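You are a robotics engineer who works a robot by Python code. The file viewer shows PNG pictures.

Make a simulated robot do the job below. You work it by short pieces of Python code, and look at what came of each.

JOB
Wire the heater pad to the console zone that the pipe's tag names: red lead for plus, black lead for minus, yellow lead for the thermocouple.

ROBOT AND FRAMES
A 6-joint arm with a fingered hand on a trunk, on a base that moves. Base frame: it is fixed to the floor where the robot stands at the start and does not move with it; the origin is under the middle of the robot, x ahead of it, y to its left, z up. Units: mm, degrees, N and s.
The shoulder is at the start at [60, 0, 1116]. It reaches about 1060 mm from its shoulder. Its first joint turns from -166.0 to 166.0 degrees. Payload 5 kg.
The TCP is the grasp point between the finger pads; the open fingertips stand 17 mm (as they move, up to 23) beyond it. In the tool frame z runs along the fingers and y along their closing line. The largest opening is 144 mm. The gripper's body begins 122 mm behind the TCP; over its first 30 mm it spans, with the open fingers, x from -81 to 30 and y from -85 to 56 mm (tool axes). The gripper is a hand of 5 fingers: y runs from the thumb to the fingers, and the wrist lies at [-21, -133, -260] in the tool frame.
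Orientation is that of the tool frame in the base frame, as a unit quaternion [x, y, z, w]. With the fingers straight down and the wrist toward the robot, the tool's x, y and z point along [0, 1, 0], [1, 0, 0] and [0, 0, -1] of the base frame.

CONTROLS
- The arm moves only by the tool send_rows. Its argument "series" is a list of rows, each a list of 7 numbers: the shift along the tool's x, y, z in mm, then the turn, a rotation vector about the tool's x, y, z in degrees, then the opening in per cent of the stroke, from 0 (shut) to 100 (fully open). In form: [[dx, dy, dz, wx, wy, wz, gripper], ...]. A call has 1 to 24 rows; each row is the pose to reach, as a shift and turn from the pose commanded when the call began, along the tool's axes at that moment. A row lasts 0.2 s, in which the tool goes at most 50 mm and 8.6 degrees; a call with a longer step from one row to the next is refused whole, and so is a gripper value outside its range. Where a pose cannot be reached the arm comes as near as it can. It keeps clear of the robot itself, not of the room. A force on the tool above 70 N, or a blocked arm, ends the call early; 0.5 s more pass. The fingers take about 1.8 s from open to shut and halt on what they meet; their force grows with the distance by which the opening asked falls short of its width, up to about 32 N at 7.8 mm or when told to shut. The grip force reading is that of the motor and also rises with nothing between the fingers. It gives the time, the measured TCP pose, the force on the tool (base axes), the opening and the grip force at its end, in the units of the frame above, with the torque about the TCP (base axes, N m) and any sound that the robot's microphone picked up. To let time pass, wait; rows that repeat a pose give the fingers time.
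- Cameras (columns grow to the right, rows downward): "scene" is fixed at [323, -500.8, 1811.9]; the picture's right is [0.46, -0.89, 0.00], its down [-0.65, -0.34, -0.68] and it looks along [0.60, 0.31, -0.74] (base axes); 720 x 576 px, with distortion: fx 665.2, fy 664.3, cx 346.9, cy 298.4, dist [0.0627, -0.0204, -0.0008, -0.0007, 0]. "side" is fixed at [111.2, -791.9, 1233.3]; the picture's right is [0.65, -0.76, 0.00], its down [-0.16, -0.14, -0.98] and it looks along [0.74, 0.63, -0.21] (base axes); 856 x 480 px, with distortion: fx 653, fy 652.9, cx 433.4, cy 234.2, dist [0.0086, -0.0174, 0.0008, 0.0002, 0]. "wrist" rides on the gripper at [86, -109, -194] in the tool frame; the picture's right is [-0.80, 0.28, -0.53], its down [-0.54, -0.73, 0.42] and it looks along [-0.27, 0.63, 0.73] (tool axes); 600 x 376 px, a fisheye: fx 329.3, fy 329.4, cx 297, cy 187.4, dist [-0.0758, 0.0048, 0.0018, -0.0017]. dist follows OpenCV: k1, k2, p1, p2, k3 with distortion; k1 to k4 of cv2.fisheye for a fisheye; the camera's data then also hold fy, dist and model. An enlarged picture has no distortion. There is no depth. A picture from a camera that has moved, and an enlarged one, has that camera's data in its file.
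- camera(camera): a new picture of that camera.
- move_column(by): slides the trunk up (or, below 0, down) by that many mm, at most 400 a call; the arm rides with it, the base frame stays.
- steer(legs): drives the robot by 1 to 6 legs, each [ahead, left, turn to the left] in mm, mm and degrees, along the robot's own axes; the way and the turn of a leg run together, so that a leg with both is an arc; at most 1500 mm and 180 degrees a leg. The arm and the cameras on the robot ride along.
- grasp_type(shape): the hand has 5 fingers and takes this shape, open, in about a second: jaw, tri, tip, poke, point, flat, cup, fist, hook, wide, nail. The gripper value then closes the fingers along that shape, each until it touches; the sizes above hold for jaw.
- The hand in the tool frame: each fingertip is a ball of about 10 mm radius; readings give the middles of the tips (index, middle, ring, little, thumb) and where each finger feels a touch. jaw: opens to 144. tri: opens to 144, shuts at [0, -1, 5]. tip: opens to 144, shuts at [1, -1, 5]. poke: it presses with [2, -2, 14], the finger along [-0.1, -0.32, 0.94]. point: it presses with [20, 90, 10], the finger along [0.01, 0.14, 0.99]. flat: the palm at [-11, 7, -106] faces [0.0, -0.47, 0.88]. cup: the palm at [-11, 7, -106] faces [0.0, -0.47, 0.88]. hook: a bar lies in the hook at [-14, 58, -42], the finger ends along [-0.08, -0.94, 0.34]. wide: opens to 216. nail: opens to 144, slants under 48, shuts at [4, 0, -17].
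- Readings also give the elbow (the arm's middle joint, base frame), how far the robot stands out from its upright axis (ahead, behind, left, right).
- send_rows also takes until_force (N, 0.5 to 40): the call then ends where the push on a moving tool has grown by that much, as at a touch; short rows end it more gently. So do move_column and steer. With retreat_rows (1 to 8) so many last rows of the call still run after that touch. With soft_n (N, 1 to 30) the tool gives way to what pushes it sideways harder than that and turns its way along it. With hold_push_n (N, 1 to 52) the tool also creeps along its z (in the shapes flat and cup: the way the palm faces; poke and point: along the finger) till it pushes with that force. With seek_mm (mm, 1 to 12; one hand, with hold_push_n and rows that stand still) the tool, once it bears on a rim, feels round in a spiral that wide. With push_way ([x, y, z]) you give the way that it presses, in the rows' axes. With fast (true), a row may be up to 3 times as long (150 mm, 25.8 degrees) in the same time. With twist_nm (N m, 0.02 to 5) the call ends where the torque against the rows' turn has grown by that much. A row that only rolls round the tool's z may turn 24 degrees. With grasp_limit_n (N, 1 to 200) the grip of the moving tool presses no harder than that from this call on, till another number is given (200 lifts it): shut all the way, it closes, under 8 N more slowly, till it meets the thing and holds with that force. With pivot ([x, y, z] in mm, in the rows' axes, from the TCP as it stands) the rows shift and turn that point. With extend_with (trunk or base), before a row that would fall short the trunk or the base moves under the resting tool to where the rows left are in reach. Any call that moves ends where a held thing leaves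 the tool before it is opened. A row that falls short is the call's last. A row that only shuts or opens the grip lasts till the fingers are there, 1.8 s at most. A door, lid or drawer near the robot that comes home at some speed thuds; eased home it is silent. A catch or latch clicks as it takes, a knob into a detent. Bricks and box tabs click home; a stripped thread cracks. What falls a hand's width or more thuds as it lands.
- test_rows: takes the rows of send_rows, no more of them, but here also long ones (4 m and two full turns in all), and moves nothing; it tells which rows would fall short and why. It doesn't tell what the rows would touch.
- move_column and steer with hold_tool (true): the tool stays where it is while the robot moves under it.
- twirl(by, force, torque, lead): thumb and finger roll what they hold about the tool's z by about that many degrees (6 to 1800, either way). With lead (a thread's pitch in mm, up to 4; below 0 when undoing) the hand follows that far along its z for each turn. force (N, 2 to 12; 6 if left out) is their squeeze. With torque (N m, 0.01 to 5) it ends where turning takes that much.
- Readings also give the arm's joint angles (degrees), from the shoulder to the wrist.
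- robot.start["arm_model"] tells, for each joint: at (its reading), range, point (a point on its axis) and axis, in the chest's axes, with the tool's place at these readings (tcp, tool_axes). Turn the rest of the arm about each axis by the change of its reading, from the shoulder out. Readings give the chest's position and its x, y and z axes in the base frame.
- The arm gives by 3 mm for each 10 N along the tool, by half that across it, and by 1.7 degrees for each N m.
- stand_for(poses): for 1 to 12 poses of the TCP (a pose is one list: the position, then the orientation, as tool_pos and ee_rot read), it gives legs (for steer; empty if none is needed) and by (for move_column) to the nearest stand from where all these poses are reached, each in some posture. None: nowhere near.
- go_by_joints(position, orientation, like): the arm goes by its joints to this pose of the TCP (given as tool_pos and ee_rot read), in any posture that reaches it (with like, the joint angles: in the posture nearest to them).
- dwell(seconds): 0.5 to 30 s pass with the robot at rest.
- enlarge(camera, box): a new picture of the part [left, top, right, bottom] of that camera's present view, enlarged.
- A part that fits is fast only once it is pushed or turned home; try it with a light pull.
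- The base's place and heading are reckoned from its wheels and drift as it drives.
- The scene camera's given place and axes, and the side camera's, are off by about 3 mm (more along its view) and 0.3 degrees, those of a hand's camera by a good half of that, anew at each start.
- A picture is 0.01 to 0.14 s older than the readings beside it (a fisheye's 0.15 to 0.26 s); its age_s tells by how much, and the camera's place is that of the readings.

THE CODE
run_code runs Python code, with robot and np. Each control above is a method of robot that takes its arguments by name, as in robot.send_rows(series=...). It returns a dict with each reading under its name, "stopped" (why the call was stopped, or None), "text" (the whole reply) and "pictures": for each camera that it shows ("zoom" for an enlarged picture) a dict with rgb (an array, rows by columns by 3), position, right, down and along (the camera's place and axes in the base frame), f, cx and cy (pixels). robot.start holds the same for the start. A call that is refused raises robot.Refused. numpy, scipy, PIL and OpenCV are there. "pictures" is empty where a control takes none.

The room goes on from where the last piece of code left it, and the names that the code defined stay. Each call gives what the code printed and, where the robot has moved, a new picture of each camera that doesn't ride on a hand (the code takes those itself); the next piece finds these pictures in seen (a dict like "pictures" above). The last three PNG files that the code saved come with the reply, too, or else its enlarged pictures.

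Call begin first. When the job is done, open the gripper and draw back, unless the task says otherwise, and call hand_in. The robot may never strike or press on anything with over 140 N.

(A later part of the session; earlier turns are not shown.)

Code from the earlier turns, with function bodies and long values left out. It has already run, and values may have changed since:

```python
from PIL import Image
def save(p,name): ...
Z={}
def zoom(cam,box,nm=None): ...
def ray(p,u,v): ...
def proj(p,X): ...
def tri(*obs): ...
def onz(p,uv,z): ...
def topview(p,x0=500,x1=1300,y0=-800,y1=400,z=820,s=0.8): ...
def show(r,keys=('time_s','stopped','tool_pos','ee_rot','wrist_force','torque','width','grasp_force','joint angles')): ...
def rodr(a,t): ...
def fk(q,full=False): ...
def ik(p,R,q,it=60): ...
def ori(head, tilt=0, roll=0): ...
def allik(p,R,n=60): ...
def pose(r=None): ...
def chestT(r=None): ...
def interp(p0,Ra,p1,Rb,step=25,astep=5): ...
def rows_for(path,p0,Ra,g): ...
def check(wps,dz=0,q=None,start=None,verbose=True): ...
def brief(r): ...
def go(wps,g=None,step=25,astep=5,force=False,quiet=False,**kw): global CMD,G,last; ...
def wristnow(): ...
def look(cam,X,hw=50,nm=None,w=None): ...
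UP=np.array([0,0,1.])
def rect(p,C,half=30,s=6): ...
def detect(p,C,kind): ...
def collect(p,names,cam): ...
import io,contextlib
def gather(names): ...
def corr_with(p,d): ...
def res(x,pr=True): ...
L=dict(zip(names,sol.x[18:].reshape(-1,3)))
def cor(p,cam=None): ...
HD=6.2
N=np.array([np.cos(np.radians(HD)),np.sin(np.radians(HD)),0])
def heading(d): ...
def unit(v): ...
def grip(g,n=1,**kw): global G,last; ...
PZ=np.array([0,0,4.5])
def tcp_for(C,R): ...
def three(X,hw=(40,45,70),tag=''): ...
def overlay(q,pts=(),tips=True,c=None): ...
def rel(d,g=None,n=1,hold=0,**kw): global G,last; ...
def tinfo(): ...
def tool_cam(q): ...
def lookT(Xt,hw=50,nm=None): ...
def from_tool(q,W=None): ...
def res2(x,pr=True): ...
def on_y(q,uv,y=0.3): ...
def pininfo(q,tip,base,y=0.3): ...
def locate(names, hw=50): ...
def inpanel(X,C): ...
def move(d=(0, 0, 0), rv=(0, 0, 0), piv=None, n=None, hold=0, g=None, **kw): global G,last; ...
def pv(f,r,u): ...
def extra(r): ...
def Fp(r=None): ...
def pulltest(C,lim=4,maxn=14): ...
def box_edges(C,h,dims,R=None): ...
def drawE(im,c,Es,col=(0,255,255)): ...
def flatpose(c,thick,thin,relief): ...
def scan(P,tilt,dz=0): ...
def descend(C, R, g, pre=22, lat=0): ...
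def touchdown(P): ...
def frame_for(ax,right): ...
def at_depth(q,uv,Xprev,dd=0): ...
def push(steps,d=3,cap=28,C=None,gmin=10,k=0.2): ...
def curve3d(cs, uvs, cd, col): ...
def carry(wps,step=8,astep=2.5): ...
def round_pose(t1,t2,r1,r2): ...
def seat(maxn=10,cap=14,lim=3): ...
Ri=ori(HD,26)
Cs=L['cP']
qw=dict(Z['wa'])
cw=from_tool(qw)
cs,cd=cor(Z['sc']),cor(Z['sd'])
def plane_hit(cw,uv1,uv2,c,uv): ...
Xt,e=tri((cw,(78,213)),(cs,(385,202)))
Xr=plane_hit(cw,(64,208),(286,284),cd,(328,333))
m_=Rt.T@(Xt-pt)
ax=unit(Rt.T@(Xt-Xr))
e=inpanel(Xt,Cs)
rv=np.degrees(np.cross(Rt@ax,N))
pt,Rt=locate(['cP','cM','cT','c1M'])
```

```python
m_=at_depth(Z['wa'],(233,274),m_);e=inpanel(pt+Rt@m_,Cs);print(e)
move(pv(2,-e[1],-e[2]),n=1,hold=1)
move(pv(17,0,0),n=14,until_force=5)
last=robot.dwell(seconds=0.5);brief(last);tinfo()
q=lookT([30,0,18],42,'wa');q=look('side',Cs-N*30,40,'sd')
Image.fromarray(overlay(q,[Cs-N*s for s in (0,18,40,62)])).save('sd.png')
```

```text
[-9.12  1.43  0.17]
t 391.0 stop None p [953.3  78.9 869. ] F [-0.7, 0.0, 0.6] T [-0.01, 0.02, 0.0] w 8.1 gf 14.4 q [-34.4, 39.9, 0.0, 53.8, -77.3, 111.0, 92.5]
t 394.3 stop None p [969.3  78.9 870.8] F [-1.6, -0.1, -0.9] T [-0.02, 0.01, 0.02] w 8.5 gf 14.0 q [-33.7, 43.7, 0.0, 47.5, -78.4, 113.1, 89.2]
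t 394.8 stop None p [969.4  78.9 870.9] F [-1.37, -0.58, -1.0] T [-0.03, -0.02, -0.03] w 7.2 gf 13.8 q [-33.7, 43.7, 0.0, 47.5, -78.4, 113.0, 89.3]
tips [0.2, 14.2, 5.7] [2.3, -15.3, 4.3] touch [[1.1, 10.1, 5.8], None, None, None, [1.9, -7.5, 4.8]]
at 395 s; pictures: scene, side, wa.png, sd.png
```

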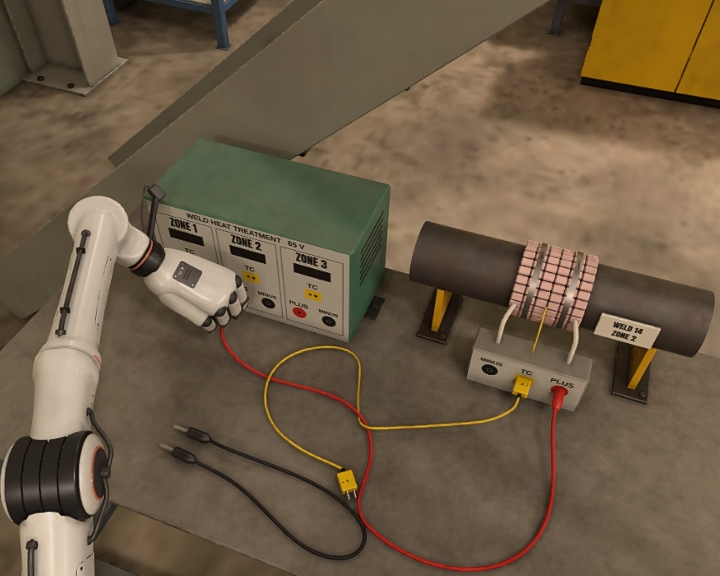

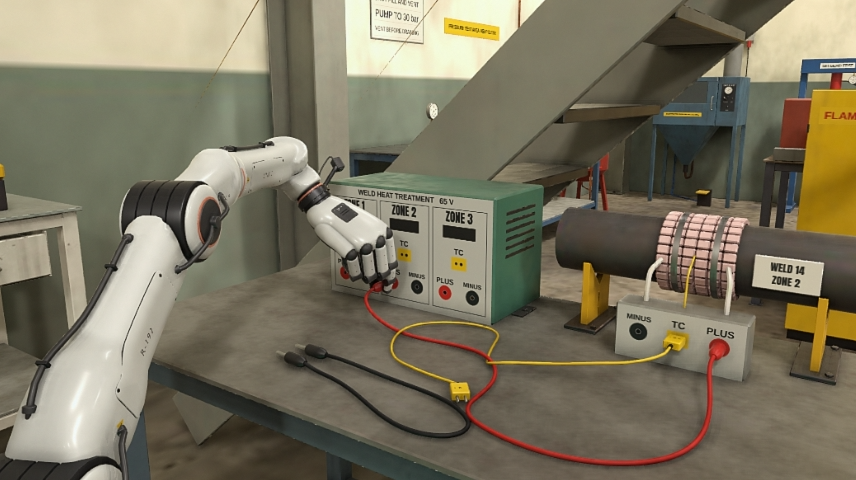

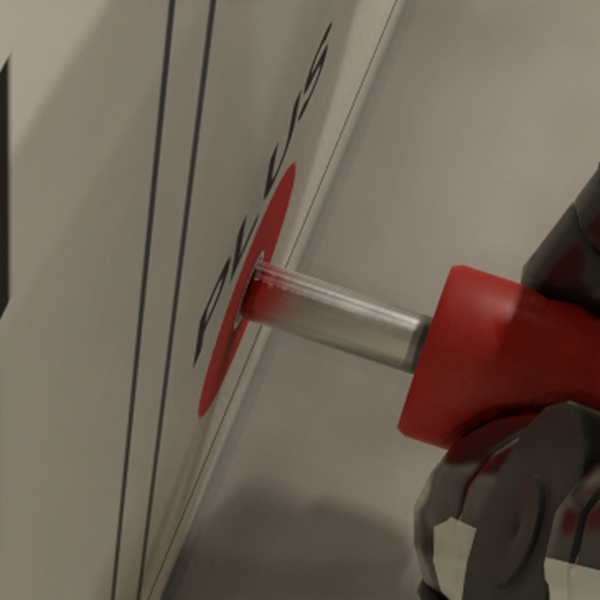

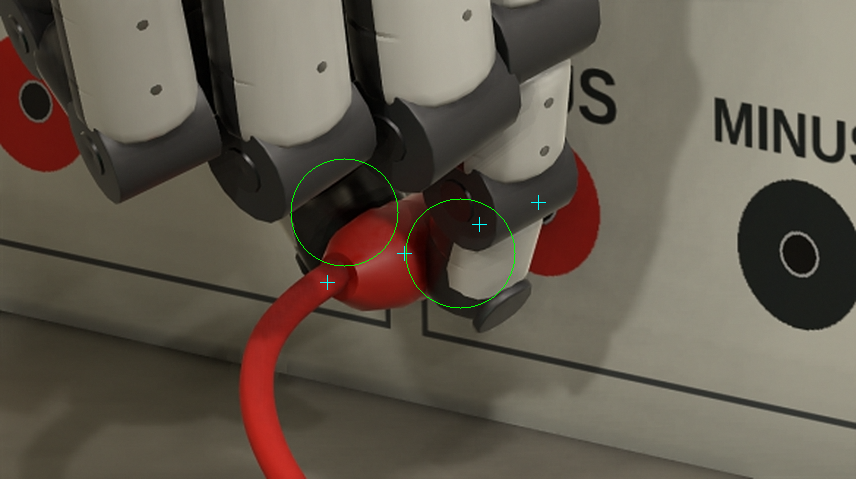

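```python
push(4,2,9,Cs,gmin=5);tinfo()
q=lookT([30,0,18],42,'wa')
def unload(C,tol=2.0,maxn=10):
    for k in range(maxn):
        F=Fp()
        if abs(F[0])<tol: break
        with contextlib.redirect_stdout(io.StringIO()): move(pv(np.clip(F[0]*0.3,-3,3),0,0),n=2,hold=2)
    print('unloaded',inpanel(pose()[0],C),Fp())
unload(Cs)
grip(20,2);brief(last)
move(pv(-4,0,0),rv=-10*np.cross(UP,N),piv=PZ,n=5,hold=2)
print(np.degrees(np.arcsin(pose()[1][2,0])),inpanel(pose()[0]+pose()[1]@PZ,Cs))
q=lookT([20,0,15],50,'wb');q=look('side',Cs-N*30,40,'sd')
Image.fromarray(overlay(q,[Cs-N*s for s in (0,18,40,62)])).save('sd.png')
```

```text
[-39.82   0.     6.04] F [-4.31  0.78 -0.8 ] gf 31.8 w 7.7 None
[-39.62   0.02   6.54] F [-5.66 -0.06 -0.69] gf 32.2 w 7.4 None
[-36.36  -1.23   6.04] F [-3.9   0.77 -0.63] gf 32.3 w 7.4 None
[-34.59   0.07   7.34] F [-3.66  0.02  0.05] gf 31.3 w 7.4 None
tips [0.2, 14.2, 5.7] [2.0, -13.6, 4.4] touch [[1.2, 9.6, 5.0], None, None, None, [2.0, -8.3, 3.5]]
unloaded [-35.66   1.56   5.54] [-1.65 -0.2  -0.18]
t 402.3 stop None p [977.2  78.1 868.2] F [-0.28, -0.04, -0.03] T [0.01, 0.0, 0.0] w 26.0 gf 0.0 q [-33.4, 45.2, 0.0, 45.1, -78.8, 113.7, 88.2]
t 403.8 stop None p [973.1  79.2 868.1] F [-0.21, -0.53, -0.26] T [0.01, -0.02, 0.02] w 26.0 gf 0.0 q [-35.2, 36.2, 0.0, 62.8, -76.4, 98.1, 109.2]
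30.284943276822155 [-36.84   0.04   1.36]
at 404 s; pictures: scene, side, wa.png, wb.png, sd.png
```

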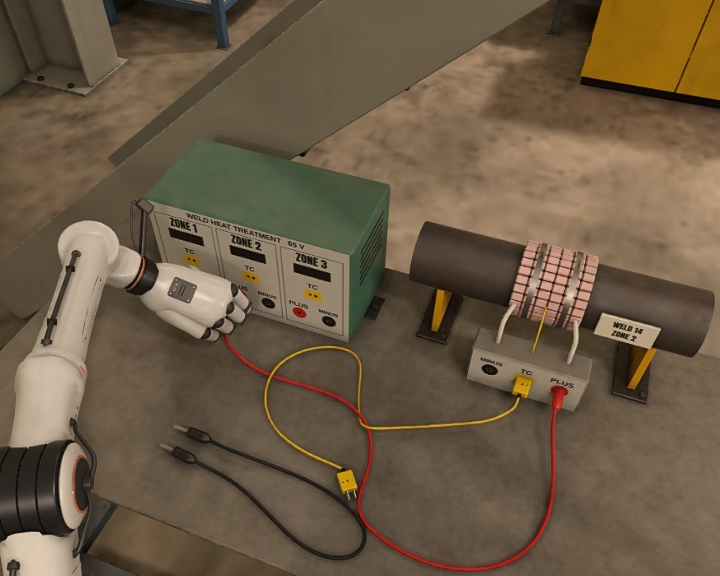

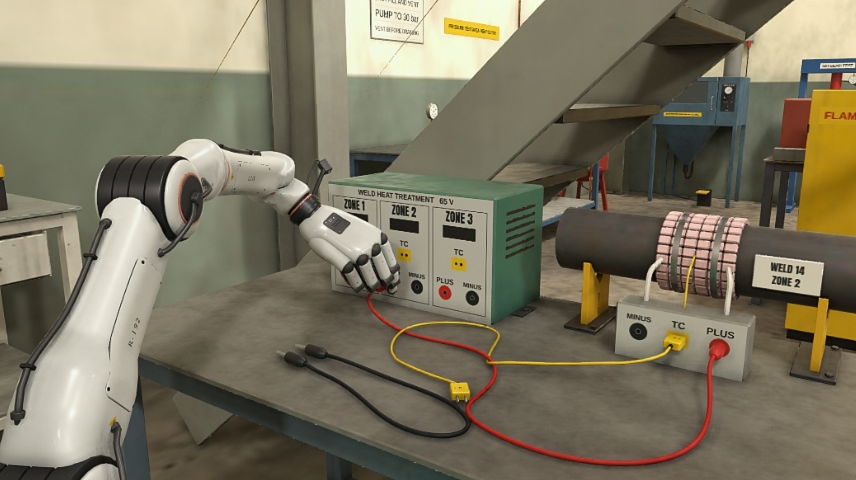

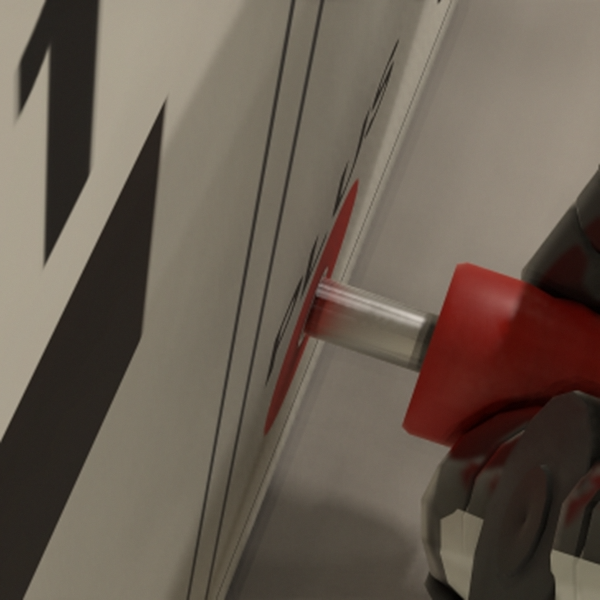

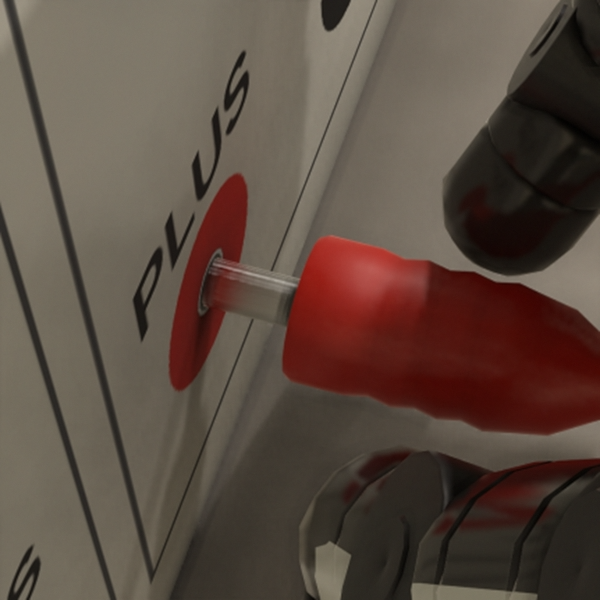

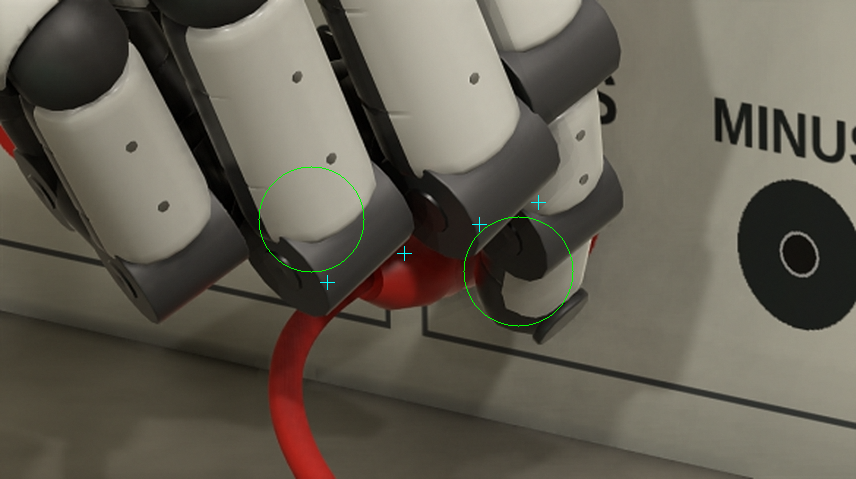

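```python
move(pv(0,0.5,-0.8),n=1)
grip(0,4,grasp_limit_n=200);brief(last);tinfo()
def push_home(C,d=2.5,cap=34,maxn=14,after=2,gmin=10):
    snapped=None
    for i in range(maxn):
        F=Fp();lat=np.clip(F[1:]*0.15,-.6,.6)
        with contextlib.redirect_stdout(io.StringIO()): move(pv(d,lat[0],lat[1]),n=3,hold=2)
        print(inpanel(pose()[0],C),'F',Fp(),'gf',last['grasp_force'],'w',last['width'],last['stopped']);extra(last)
        if 'snap' in last['text'] and snapped is None: snapped=i
        if snapped is not None and i-snapped>=after: break
        if -Fp()[0]>cap or last['stopped'] or last['grasp_force']<gmin: break
    return snapped is not None
ok=push_home(Cs);print(ok)
q=lookT([20,0,15],50,'wa')
```

```text
t 404.2 stop None p [972.6  79.4 868.4] F [0.3, 0.8, -0.1] T [0.03, 0.02, 0.02] w 26.0 gf 0.0 q [-35.2, 36.1, 0.0, 63.0, -76.4, 98.1, 109.3]
t 406.1 stop None p [972.8  79.2 868.3] F [0.37, -1.06, 0.08] T [0.0, 0.03, -0.02] w 11.7 gf 32.1 q [-35.2, 36.1, 0.0, 63.0, -76.4, 98.2, 109.2]
tips [1.2, 16.4, 5.3] [-0.9, -16.1, 3.7] touch [[1.2, 9.6, 5.4], None, None, None, [0.1, -9.3, 4.1]]
[-38.31   0.07   3.94] F [-5.31  0.9   0.25] gf 31.4 w 11.8 None
[-36.44  -0.54   5.34] F [-9.43  2.43  0.43] gf 31.9 w 11.7 None
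[-35.76   0.64   4.64] F [-12.67   1.88   0.14] gf 32.2 w 11.7 None
[-34.24   1.41   4.54] F [-14.53   1.67   0.32] gf 32.2 w 11.7 None
[-31.45  -0.19   4.54] F [-11.99   1.33   0.53] gf 31.9 w 11.7 None
[-28.52  -0.28   5.34] F [-12.52   0.83   0.19] gf 31.9 w 11.7 None
[-27.48   1.24   5.54] F [-12.65  -0.01  -0.19] gf 31.7 w 11.8 None
   >> heard: snap
[-25.34   0.97   4.34] F [-15.33  -0.99  -0.17] gf 32.0 w 11.8 None
[-24.4    0.67   6.44] F [-19.38  -0.78   0.12] gf 32.0 w 11.6 None
True
at 416 s; pictures: scene, side, wa.png
```

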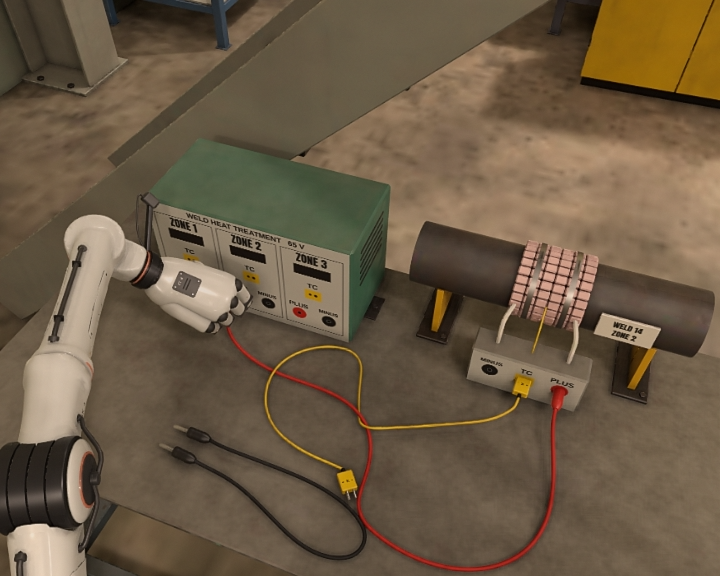

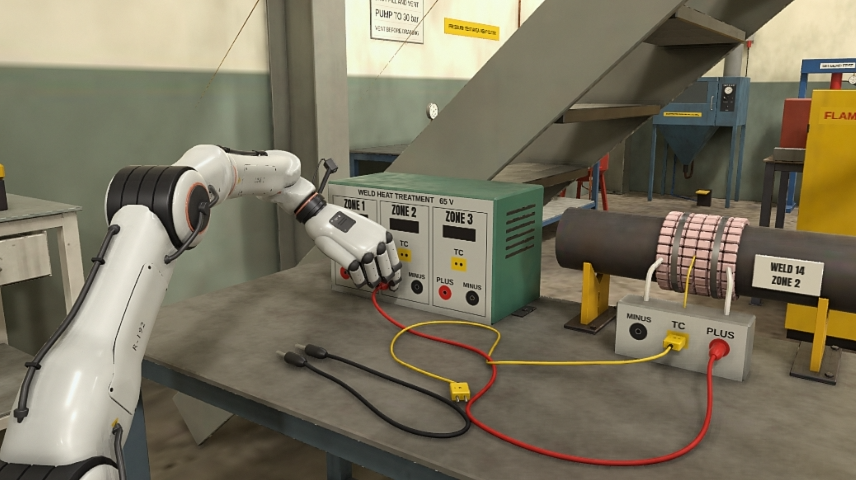

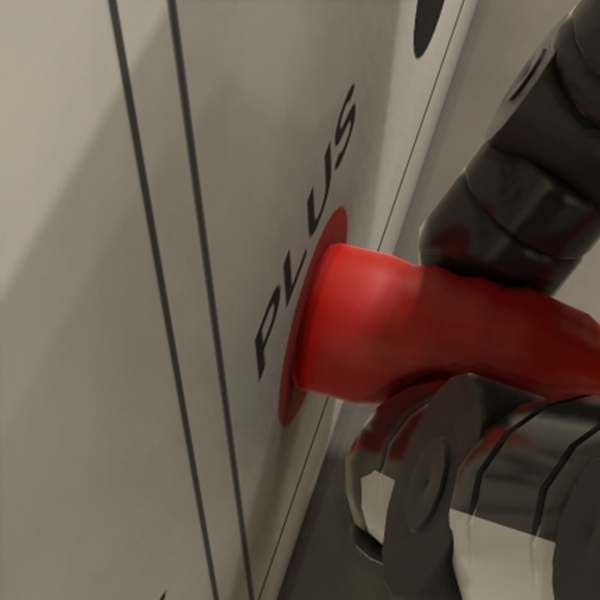

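```python
pulltest(Cs,lim=2.5)
move(pv(1.2,0,0),n=1)
grip(20,2);brief(last);extra(last)
move(pv(-20,0,45),n=5)
move(pv(-70,0,30),n=5)
q=look('wrist',Cs-N*20,60,'wb')
go([([830,150,1000],ori(20,15))])
s_=robot.camera(camera='scene')['pictures']['scene']
Image.fromarray(topview(cor(s_,'scene'),600,1250,-700,200,820,1.1)).save('top.png')
q=look('scene',[720,-10,825],50,'sc');q=look('side',[720,-10,828],50,'sd');save(Z['wb'],'wb2.png')
```

```text
[-24.72   0.84   6.44] F [-13.94  -1.46  -0.53] gf 32.1
[-25.38  -0.44   5.44] F [-6.9  -1.54 -0.43] gf 32.2
[-25.6   -0.26   5.44] F [-3.62 -2.32  0.12] gf 32.3
[-25.81  -0.19   5.44] F [ 0.46 -2.15  0.24] gf 32.1
[-26.4    0.55   5.74] F [ 4.68 -1.81  0.51] gf 32.0
t 421.2 stop None p [985.9  80.1 868.8] F [3.4, 0.7, -0.2] T [-0.02, -0.01, -0.07] w 11.5 gf 32.3 q [-34.7, 38.1, 0.0, 59.9, -76.8, 98.4, 108.0]
t 422.9 stop None p [985.3  80.5 868.8] F [1.07, 0.05, -0.37] T [0.03, -0.01, -0.01] w 30.7 gf 0.0 q [-34.7, 38.1, 0.0, 59.9, -76.8, 98.4, 108.0]
t 424.4 stop None p [966.9  77.5 914.9] F [1.0, 0.0, 0.0] T [-0.02, 0.05, -0.02] w 30.9 gf 0.1 q [-35.4, 34.4, 0.0, 59.3, -78.5, 103.1, 103.2]
t 425.8 stop None p [896.6  68.9 942. ] F [0.9, 0.0, -0.7] T [-0.01, -0.01, -0.03] w 30.9 gf 0.1 q [-38.8, 22.4, 0.0, 73.5, -79.1, 104.2, 106.6]
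t 427.2 stop None p [ 827.7  152.6 1002.1] F [0.2, 0.7, -0.5] T [-0.03, 0.0, 0.01] w 30.9 gf 0.0 q [-45.2, 26.9, 0.0, 54.0, -84.3, 126.2, 68.0]
at 427 s; pictures: scene, side, sc.png, sd.png, wb2.png
```

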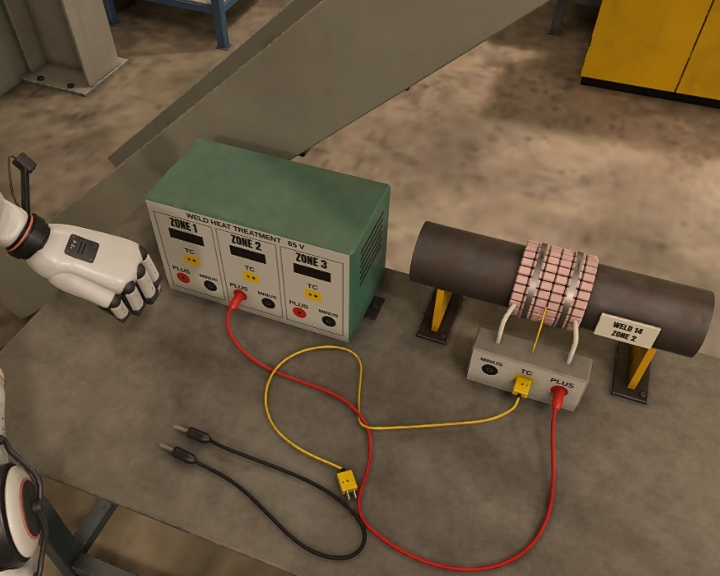

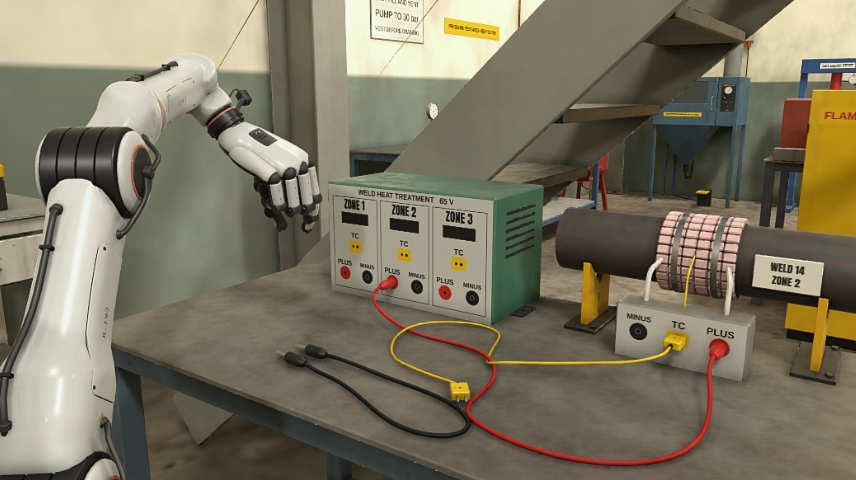

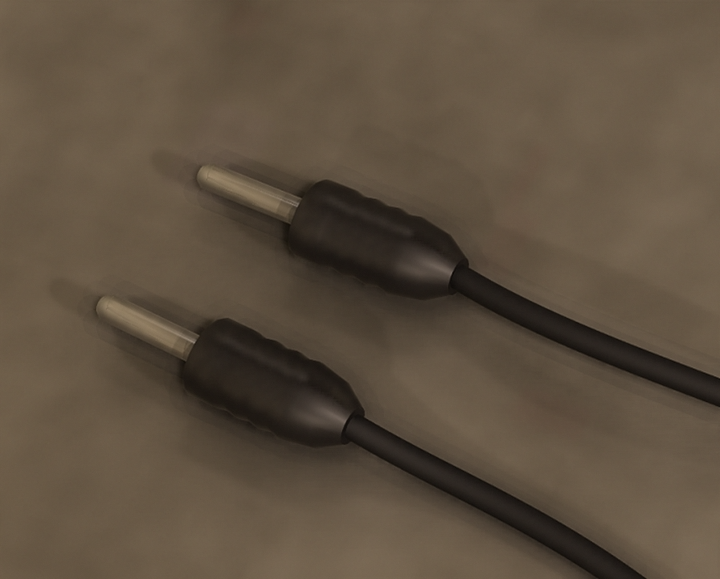

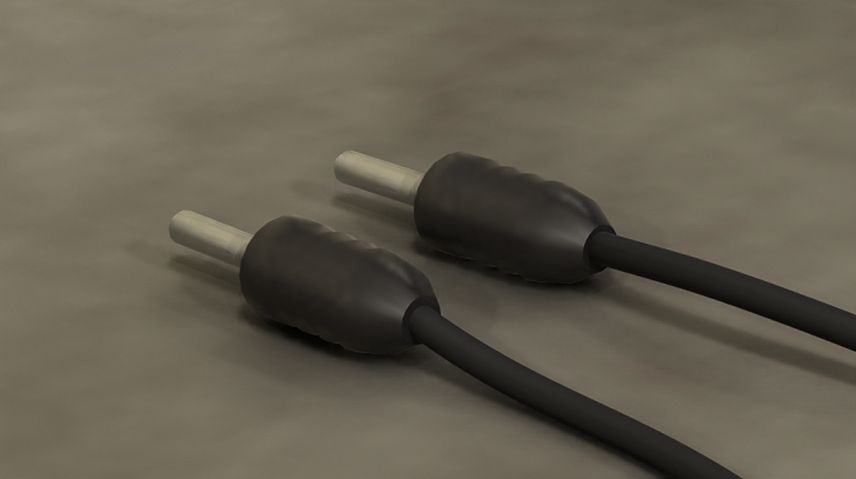

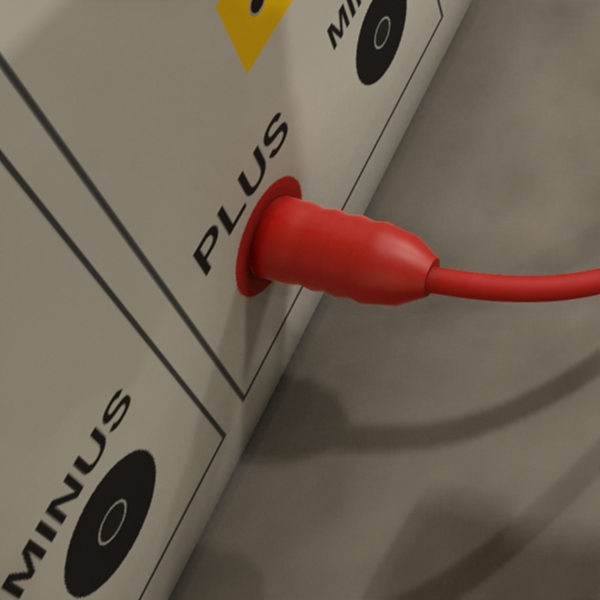

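```python
cs,cd=cor(Z['sc']),cor(Z['sd'])
k2t,k2r,k2a=round_pose((204,177),(342,166),(458,276),(600,246))
k1t,k1r,k1a=round_pose((103,307),(177,226),(353,427),(420,323))
for P in([800,70,850],[760,0,850],[780,-120,850]):
    print(P,scan(P,0),scan(P,26))
q=look('scene',[785,-272,825],45,'sc')
Image.open('top.png').save('top2.png')
```

```text
[731.51  32.7  827.37] [0.22 0.22] [737.36 -35.54 827.71] [0.2 0.2] 94.90442186046255 68.49704681112689
[692.78  31.89 827.54] [0.31 0.31] [694.67 -36.81 826.97] [0.35 0.35] 91.57763631377652 68.72740581776266
[800, 70, 850] [(-20, array([-35.,  38.,   0.,  57., -88., 154.,  75.])), (230, array([ -15.,   37.,    0.,   58.,  -19.,  134., -171.]))] [(-45, array([ -40.,   41.,    0.,   56., -101.,  163.,  105.])), (200, array([ -13.,   50.,    0.,   41.,  -24.,  150., -142.]))]
[760, 0, 850] [(-50, array([-26.,  31.,   0.,  67., -82., 162.,  92.])), (225, array([  -9.,   25.,    0.,   76.,  -14.,  126., -170.]))] [(-60, array([-34.,  33.,   0.,  69., -91., 160., 119.])), (210, array([ -11.,   41.,    0.,   57.,  -36.,  154., -161.]))]
[780, -120, 850] [(-70, array([-11.,  31.,   0.,  67., -80., 164.,  96.])), (210, array([   5.,   23.,    0.,   79.,  -13.,  124., -169.]))] [(-75, array([-20.,  32.,   0.,  71., -90., 160., 121.])), (200, array([   2.,   40.,    0.,   58.,  -40.,  158., -167.]))]
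at 427 s; pictures: sc.png, top2.png
```

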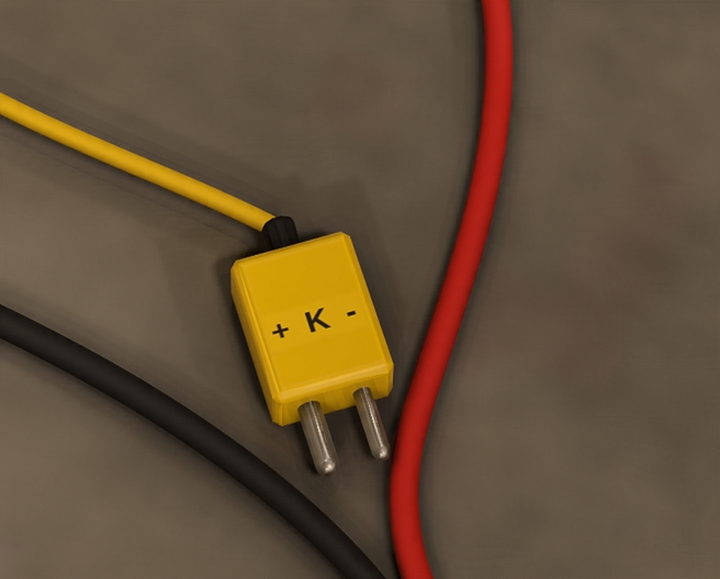

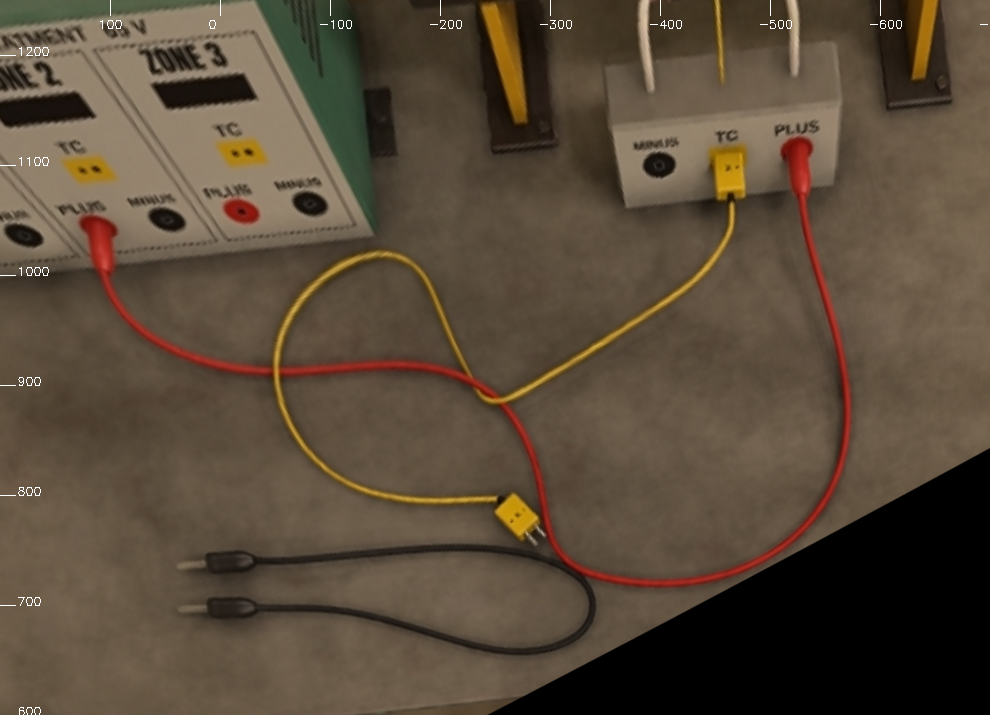

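```python
c=cor(Z['sc'])
C1,h1=flatpose(c,(326,464),(380,452),(280,229));print(C1,h1)
a1=np.array([np.cos(np.radians(h1)),np.sin(np.radians(h1)),0]);Rg=ori(h1-180,0)
for uv in[(495,100),(478,190),(455,280),(432,350),(412,420)]:
    v=onz(c,uv,820.5)-C1;print('red along %.0f lat %.0f'%(v@a1,v@Rg[:,1]))
for uv in[(200,192),(100,146),(20,112)]:
    v=onz(c,uv,821)-C1;print('yellow along %.0f lat %.0f'%(v@a1,v@Rg[:,1]))
for uv in[(100,368),(200,435),(300,510)]:
    v=onz(c,uv,820.5)-C1;print('black along %.0f lat %.0f'%(v@a1,v@Rg[:,1]))
go([([800,-150,980],ori(35,0))],g=22)
P=descend(C1-a1*17,Rg,22,lat=0.3)
move([0,0,840-pose()[0][2]],n=8,until_force=3);tinfo()
q=lookT([0,0,15],60,'wa');q=look('side',C1,50,'sd')
```

```text
pins [ 753.88 -287.8   823.65] [ 761.06 -296.06  823.65] 10.936252188365117 len 51.56338671461918 heading -136.1064581664986 thick on right: True
[ 779.09 -271.13  823.65] 223.8935418335014
red along -39 lat 51
red along -20 lat 42
red along -2 lat 31
red along 11 lat 22
red along 24 lat 14
yellow along -35 lat -13
yellow along -51 lat -30
yellow along -63 lat -44
black along -4 lat -43
black along 15 lat -27
black along 36 lat -13
t 430.3 stop None p [ 801.1 -151.7  978.9] F [0.1, -0.8, 0.9] T [-0.01, 0.04, 0.01] w 31.4 gf 0.1 q [-15.6, -1.4, 0.0, 91.8, -62.9, 93.1, 47.0]
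t 432.1 stop None p [ 792.5 -260.3  899.6] F [-0.1, -0.1, 0.6] T [-0.03, -0.02, -0.06] w 31.5 gf 0.2 q [0.4, -7.4, 0.0, 109.1, -49.3, 64.2, 41.2]
t 436.6 stop None p [ 789.9 -258.7  840.3] F [-0.4, -0.4, 0.9] T [-0.02, -0.02, -0.01] w 31.5 gf 0.1 q [0.1, -5.9, 0.0, 116.0, -50.8, 56.0, 50.1]
tips [0.5, 25.9, 6.3] [-0.8, -26.7, 3.7] touch None
at 437 s; pictures: scene, side, wa.png, sd.png
```

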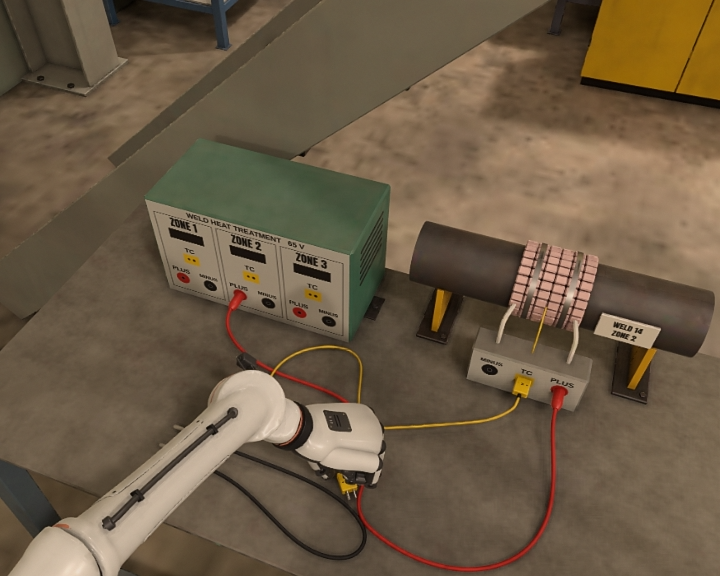

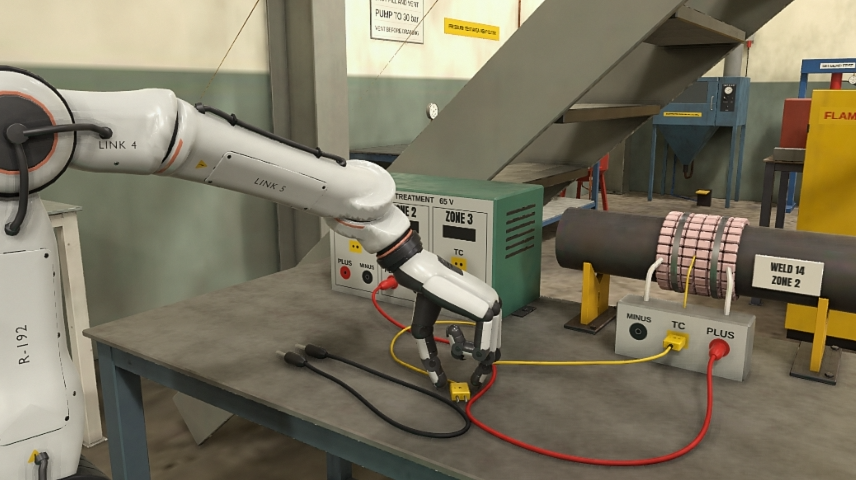

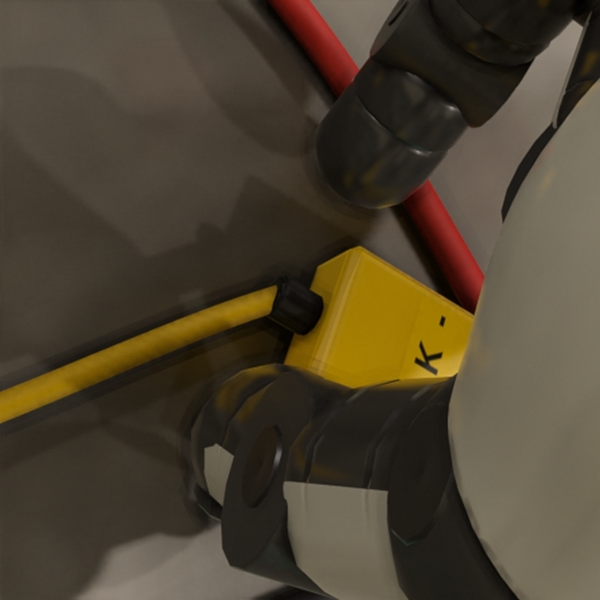

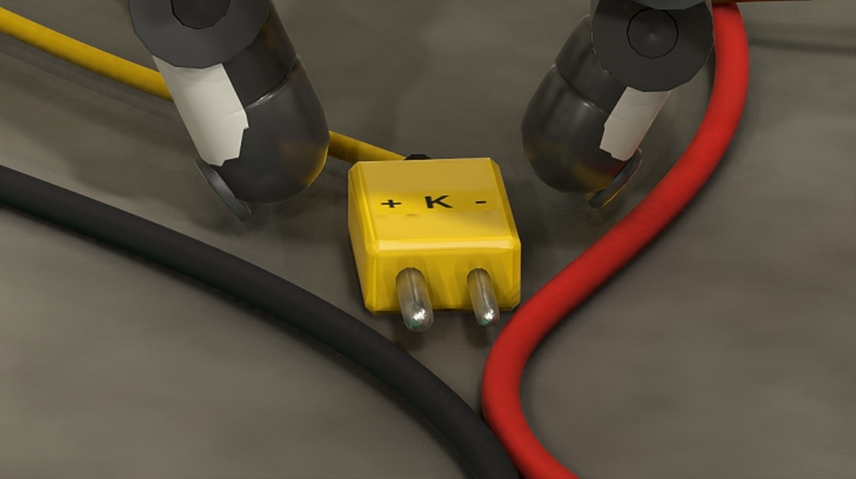

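```python
move(a1*13+Rg[:,1]*0.5,n=6,until_force=3)
move([0,0,-6],n=6,until_force=3);tinfo()
move([0,0,-0.7],n=1)
grip(0,4,grasp_limit_n=12);brief(last);tinfo()
move(-a1*5+[0,0,25],n=5,hold=2);tinfo()
q=look('side',C1+[0,0,20],50,'sd')
check([([790,-170,875],ori(20,0)),([790,-50,875],ori(-5,0)),([785,60,870],ori(-20,0)),([785,60,838],ori(-20,0))])
```

```text
t 438.2 stop None p [ 783.  -268.3  840.3] F [-0.4, 0.2, -0.1] T [-0.02, 0.01, 0.06] w 31.5 gf 0.1 q [1.6, -7.2, 0.0, 117.3, -49.9, 55.0, 48.9]
t 439.4 stop stopped in row 3: the force on the tool changed by as much as was asked; the commanded pose now lies on the row's line, as far along as the tool got p [ 782.2 -269.4  839.5] F [1.1, 0.2, 1.7] T [-0.02, -0.01, 0.04] w 31.4 gf 0.1 q [1.6, -7.4, 0.0, 117.6, -50.1, 54.9, 49.0]
tips [0.5, 25.9, 6.3] [-0.8, -26.7, 3.7] touch None
t 439.6 stop None p [ 782.2 -269.3  839.5] F [1.0, -0.6, 1.2] T [-0.03, -0.04, 0.01] w 31.4 gf 0.0 q [1.6, -7.4, 0.0, 117.6, -50.1, 55.0, 49.0]
t 441.5 stop None p [ 782.  -269.   839.5] F [-0.02, 0.05, 1.86] T [0.04, 0.03, 0.0] w 18.1 gf 11.7 q [1.6, -7.3, 0.0, 117.5, -49.9, 55.1, 48.8]
tips [0.4, 18.8, 5.7] [-0.2, -20.1, 4.1] touch [[1.4, 11.2, 7.1], None, None, None, [-0.2, -12.7, 6.4]]
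t 443.1 stop None p [ 786.6 -265.8  863.6] F [0.37, 0.39, -0.23] T [-0.03, -0.01, -0.01] w 17.8 gf 12.2 q [1.1, -7.5, 0.0, 114.3, -49.5, 58.6, 45.8]
tips [0.4, 18.8, 5.7] [-0.2, -20.1, 4.1] touch [[1.1, 12.0, 7.5], None, None, None, [0.2, -13.8, 6.8]]
   [ 790. -170.  875.] [-15.53   2.25   0.   102.3  -64.88  90.15  68.64] smin 111 maxstep 5 True
   [790. -50. 875.] [-27.53  18.94   0.    81.39 -74.54 124.38  78.99] smin 84 maxstep 5 True
   [785.  60. 870.] [-34.84  34.41   0.    59.35 -90.12 156.44  72.73] smin 35 maxstep 7 True
   [785.  60. 838.] [-34.84  34.48   0.    63.7  -80.63 146.07  83.31] smin 35 maxstep 6 True
at 443 s; pictures: scene, side, sd.png
```

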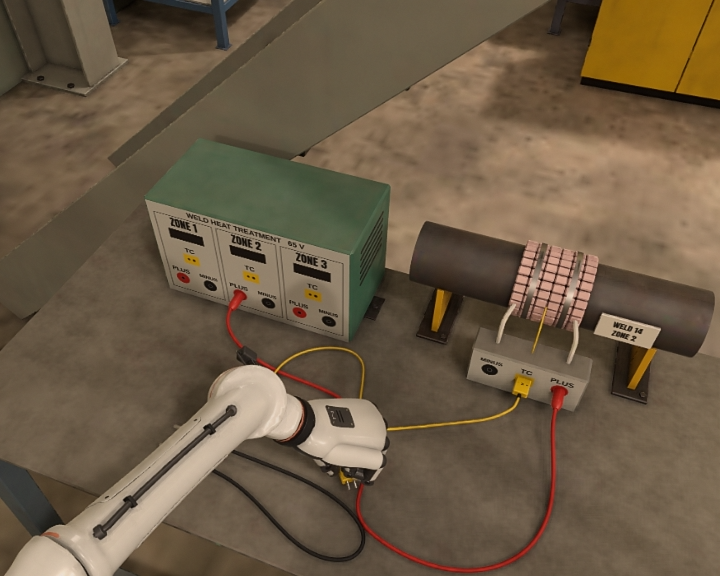

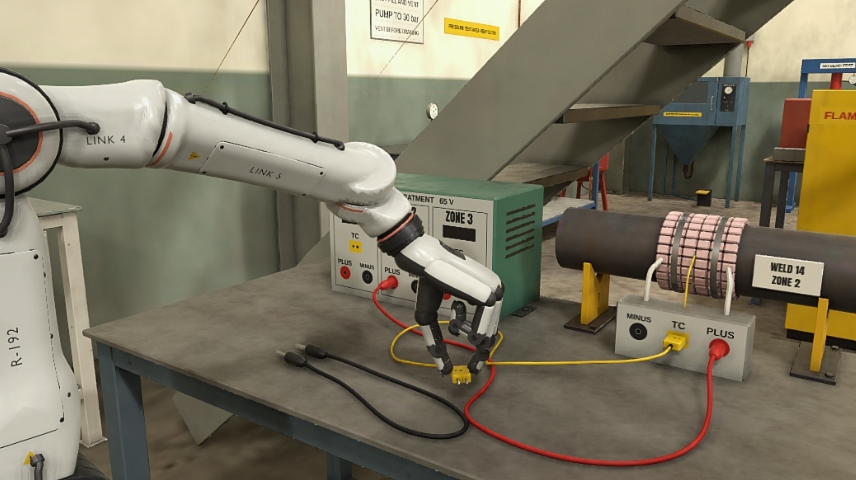

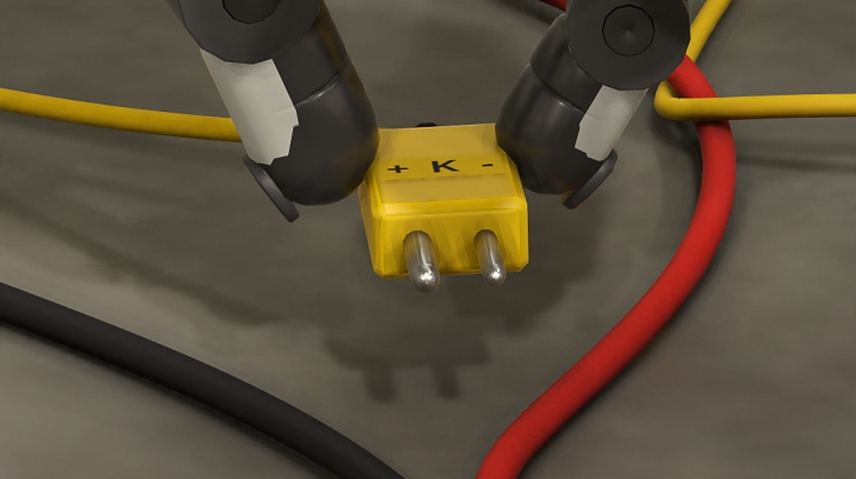

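```python
ok=carry([([745,-220,890],ori(35,0)),([725,-110,900],ori(10,0)),([750,0,895],ori(-10,0)),([795,75,860],ori(-15,0))],step=12,astep=3)
q=look('side',pose()[0],60,'sd')
```

```text
t 445.0 stop None p [ 742.8 -220.2  889.1] F [-0.2, 0.6, -0.9] T [0.01, -0.02, -0.03] w 17.8 gf 12.2 q [-8.1, -12.1, 0.0, 114.8, -57.7, 75.4, 54.6]
tips [0.4, 18.8, 5.7] [-0.2, -20.1, 4.1] touch [[0.7, 13.0, 6.6], None, None, None, [0.4, -12.5, 7.7]]
t 447.5 stop None p [ 725.4 -108.9  900.3] F [0.2, -0.5, -0.4] T [-0.05, 0.02, 0.04] w 17.8 gf 12.0 q [-25.9, -0.9, 0.0, 102.4, -70.8, 109.4, 74.2]
tips [0.4, 18.8, 5.7] [-0.2, -20.1, 4.1] touch [[1.0, 11.7, 6.8], None, None, None, [0.0, -12.7, 7.4]]
t 450.7 stop None p [750.4  -0.7 897.7] F [0.2, 0.3, 0.1] T [0.0, -0.01, -0.02] w 17.8 gf 12.6 q [-33.2, 18.4, 0.0, 78.9, -79.0, 137.0, 78.4]
tips [0.4, 18.8, 5.7] [-0.2, -20.1, 4.1] touch [[1.9, 11.7, 6.9], None, None, None, [0.1, -12.2, 7.8]]
t 452.7 stop None p [797.   74.6 855.8] F [-0.8, 0.0, -0.8] T [0.01, -0.02, -0.01] w 19.3 gf 11.4 q [-36.1, 36.1, 0.0, 58.4, -87.2, 150.8, 74.3]
tips [0.4, 18.8, 5.7] [-0.2, -20.1, 4.1] touch [[1.0, 11.8, 6.3], None, None, None, [-0.4, -12.7, 7.0]]
at 453 s; pictures: scene, side, sd.png
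```

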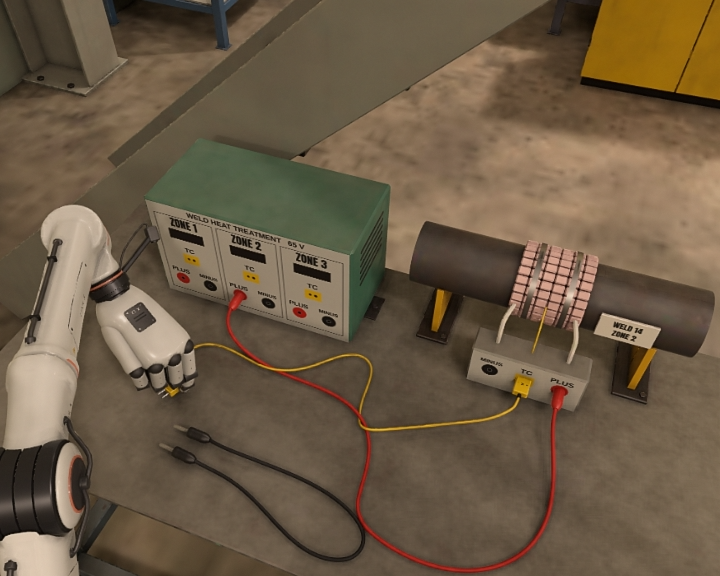

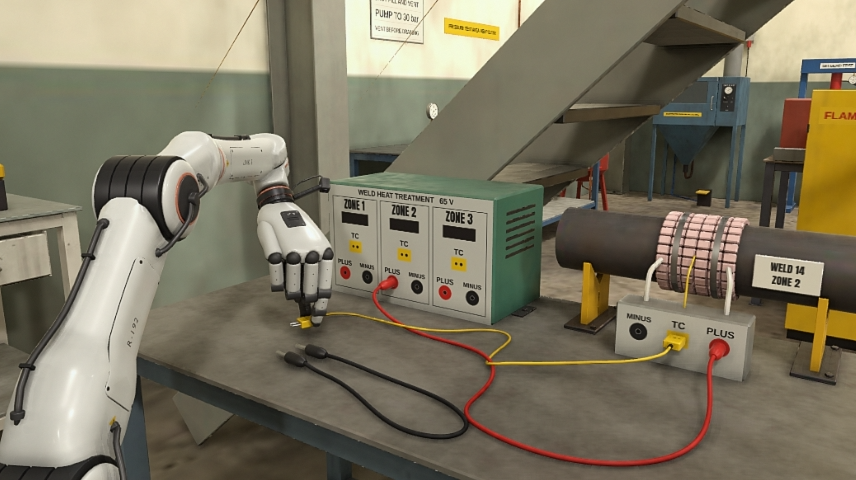

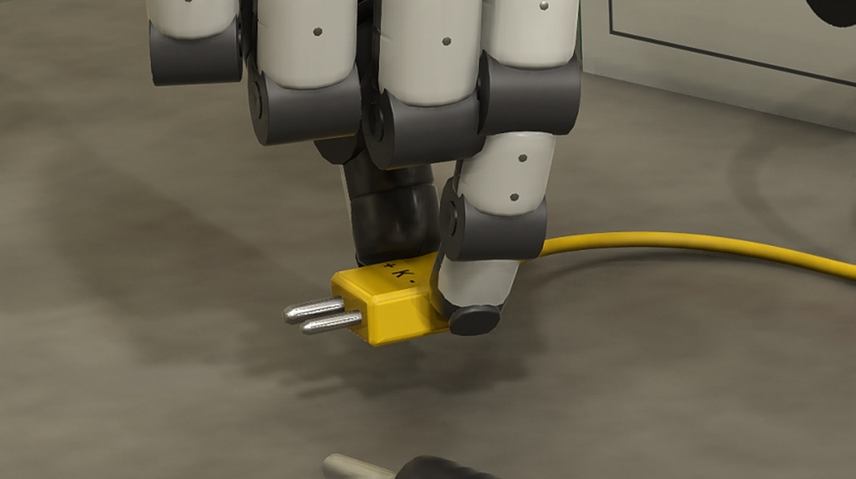

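```python
move([0,0,-10],n=4,until_force=3)
if not last['stopped']: move([0,0,-12],n=12,until_force=3)
grip(20,2);grip(26,2);brief(last)
move([0,0,55],n=6)
go([([800,60,930],ori(30,10)),([830,150,1000],ori(20,15))])
q=look('scene',[745,20,825],60,'sc');q=look('side',[745,20,828],60,'sd')
```

```text
t 453.8 stop None p [795.8  73.5 846.7] F [-0.6, -0.1, -0.4] T [0.0, 0.01, -0.02] w 19.3 gf 12.3 q [-36.1, 36.0, 0.0, 59.9, -84.3, 147.6, 77.6]
t 456.7 stop stopped in row 12: the force on the tool changed by as much as was asked; the commanded pose now lies on the row's line, as far along as the tool got p [796.5  73.  839.4] F [0.2, -1.3, 1.1] T [0.0, -0.03, -0.01] w 19.5 gf 12.3 q [-36.1, 35.9, 0.0, 61.2, -82.1, 145.1, 80.1]
t 459.1 stop None p [795.6  72.6 839.7] F [-0.03, -0.19, -0.11] T [0.03, 0.0, 0.02] w 37.1 gf 0.0 q [-36.1, 35.7, 0.0, 61.5, -81.9, 144.9, 80.3]
t 460.9 stop None p [794.5  73.7 894.1] F [0.2, 0.2, -0.2] T [0.02, -0.03, 0.01] w 37.1 gf 0.1 q [-36.0, 36.2, 0.0, 53.1, -100.9, 164.9, 59.1]
t 464.6 stop None p [833.6 150.3 998.7] F [0.3, 0.2, -0.1] T [0.0, 0.01, 0.0] w 37.1 gf 0.2 q [-44.8, 27.2, 0.0, 54.0, -84.1, 125.3, 68.3]
at 465 s; pictures: scene, side, sc.png, sd.png
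```

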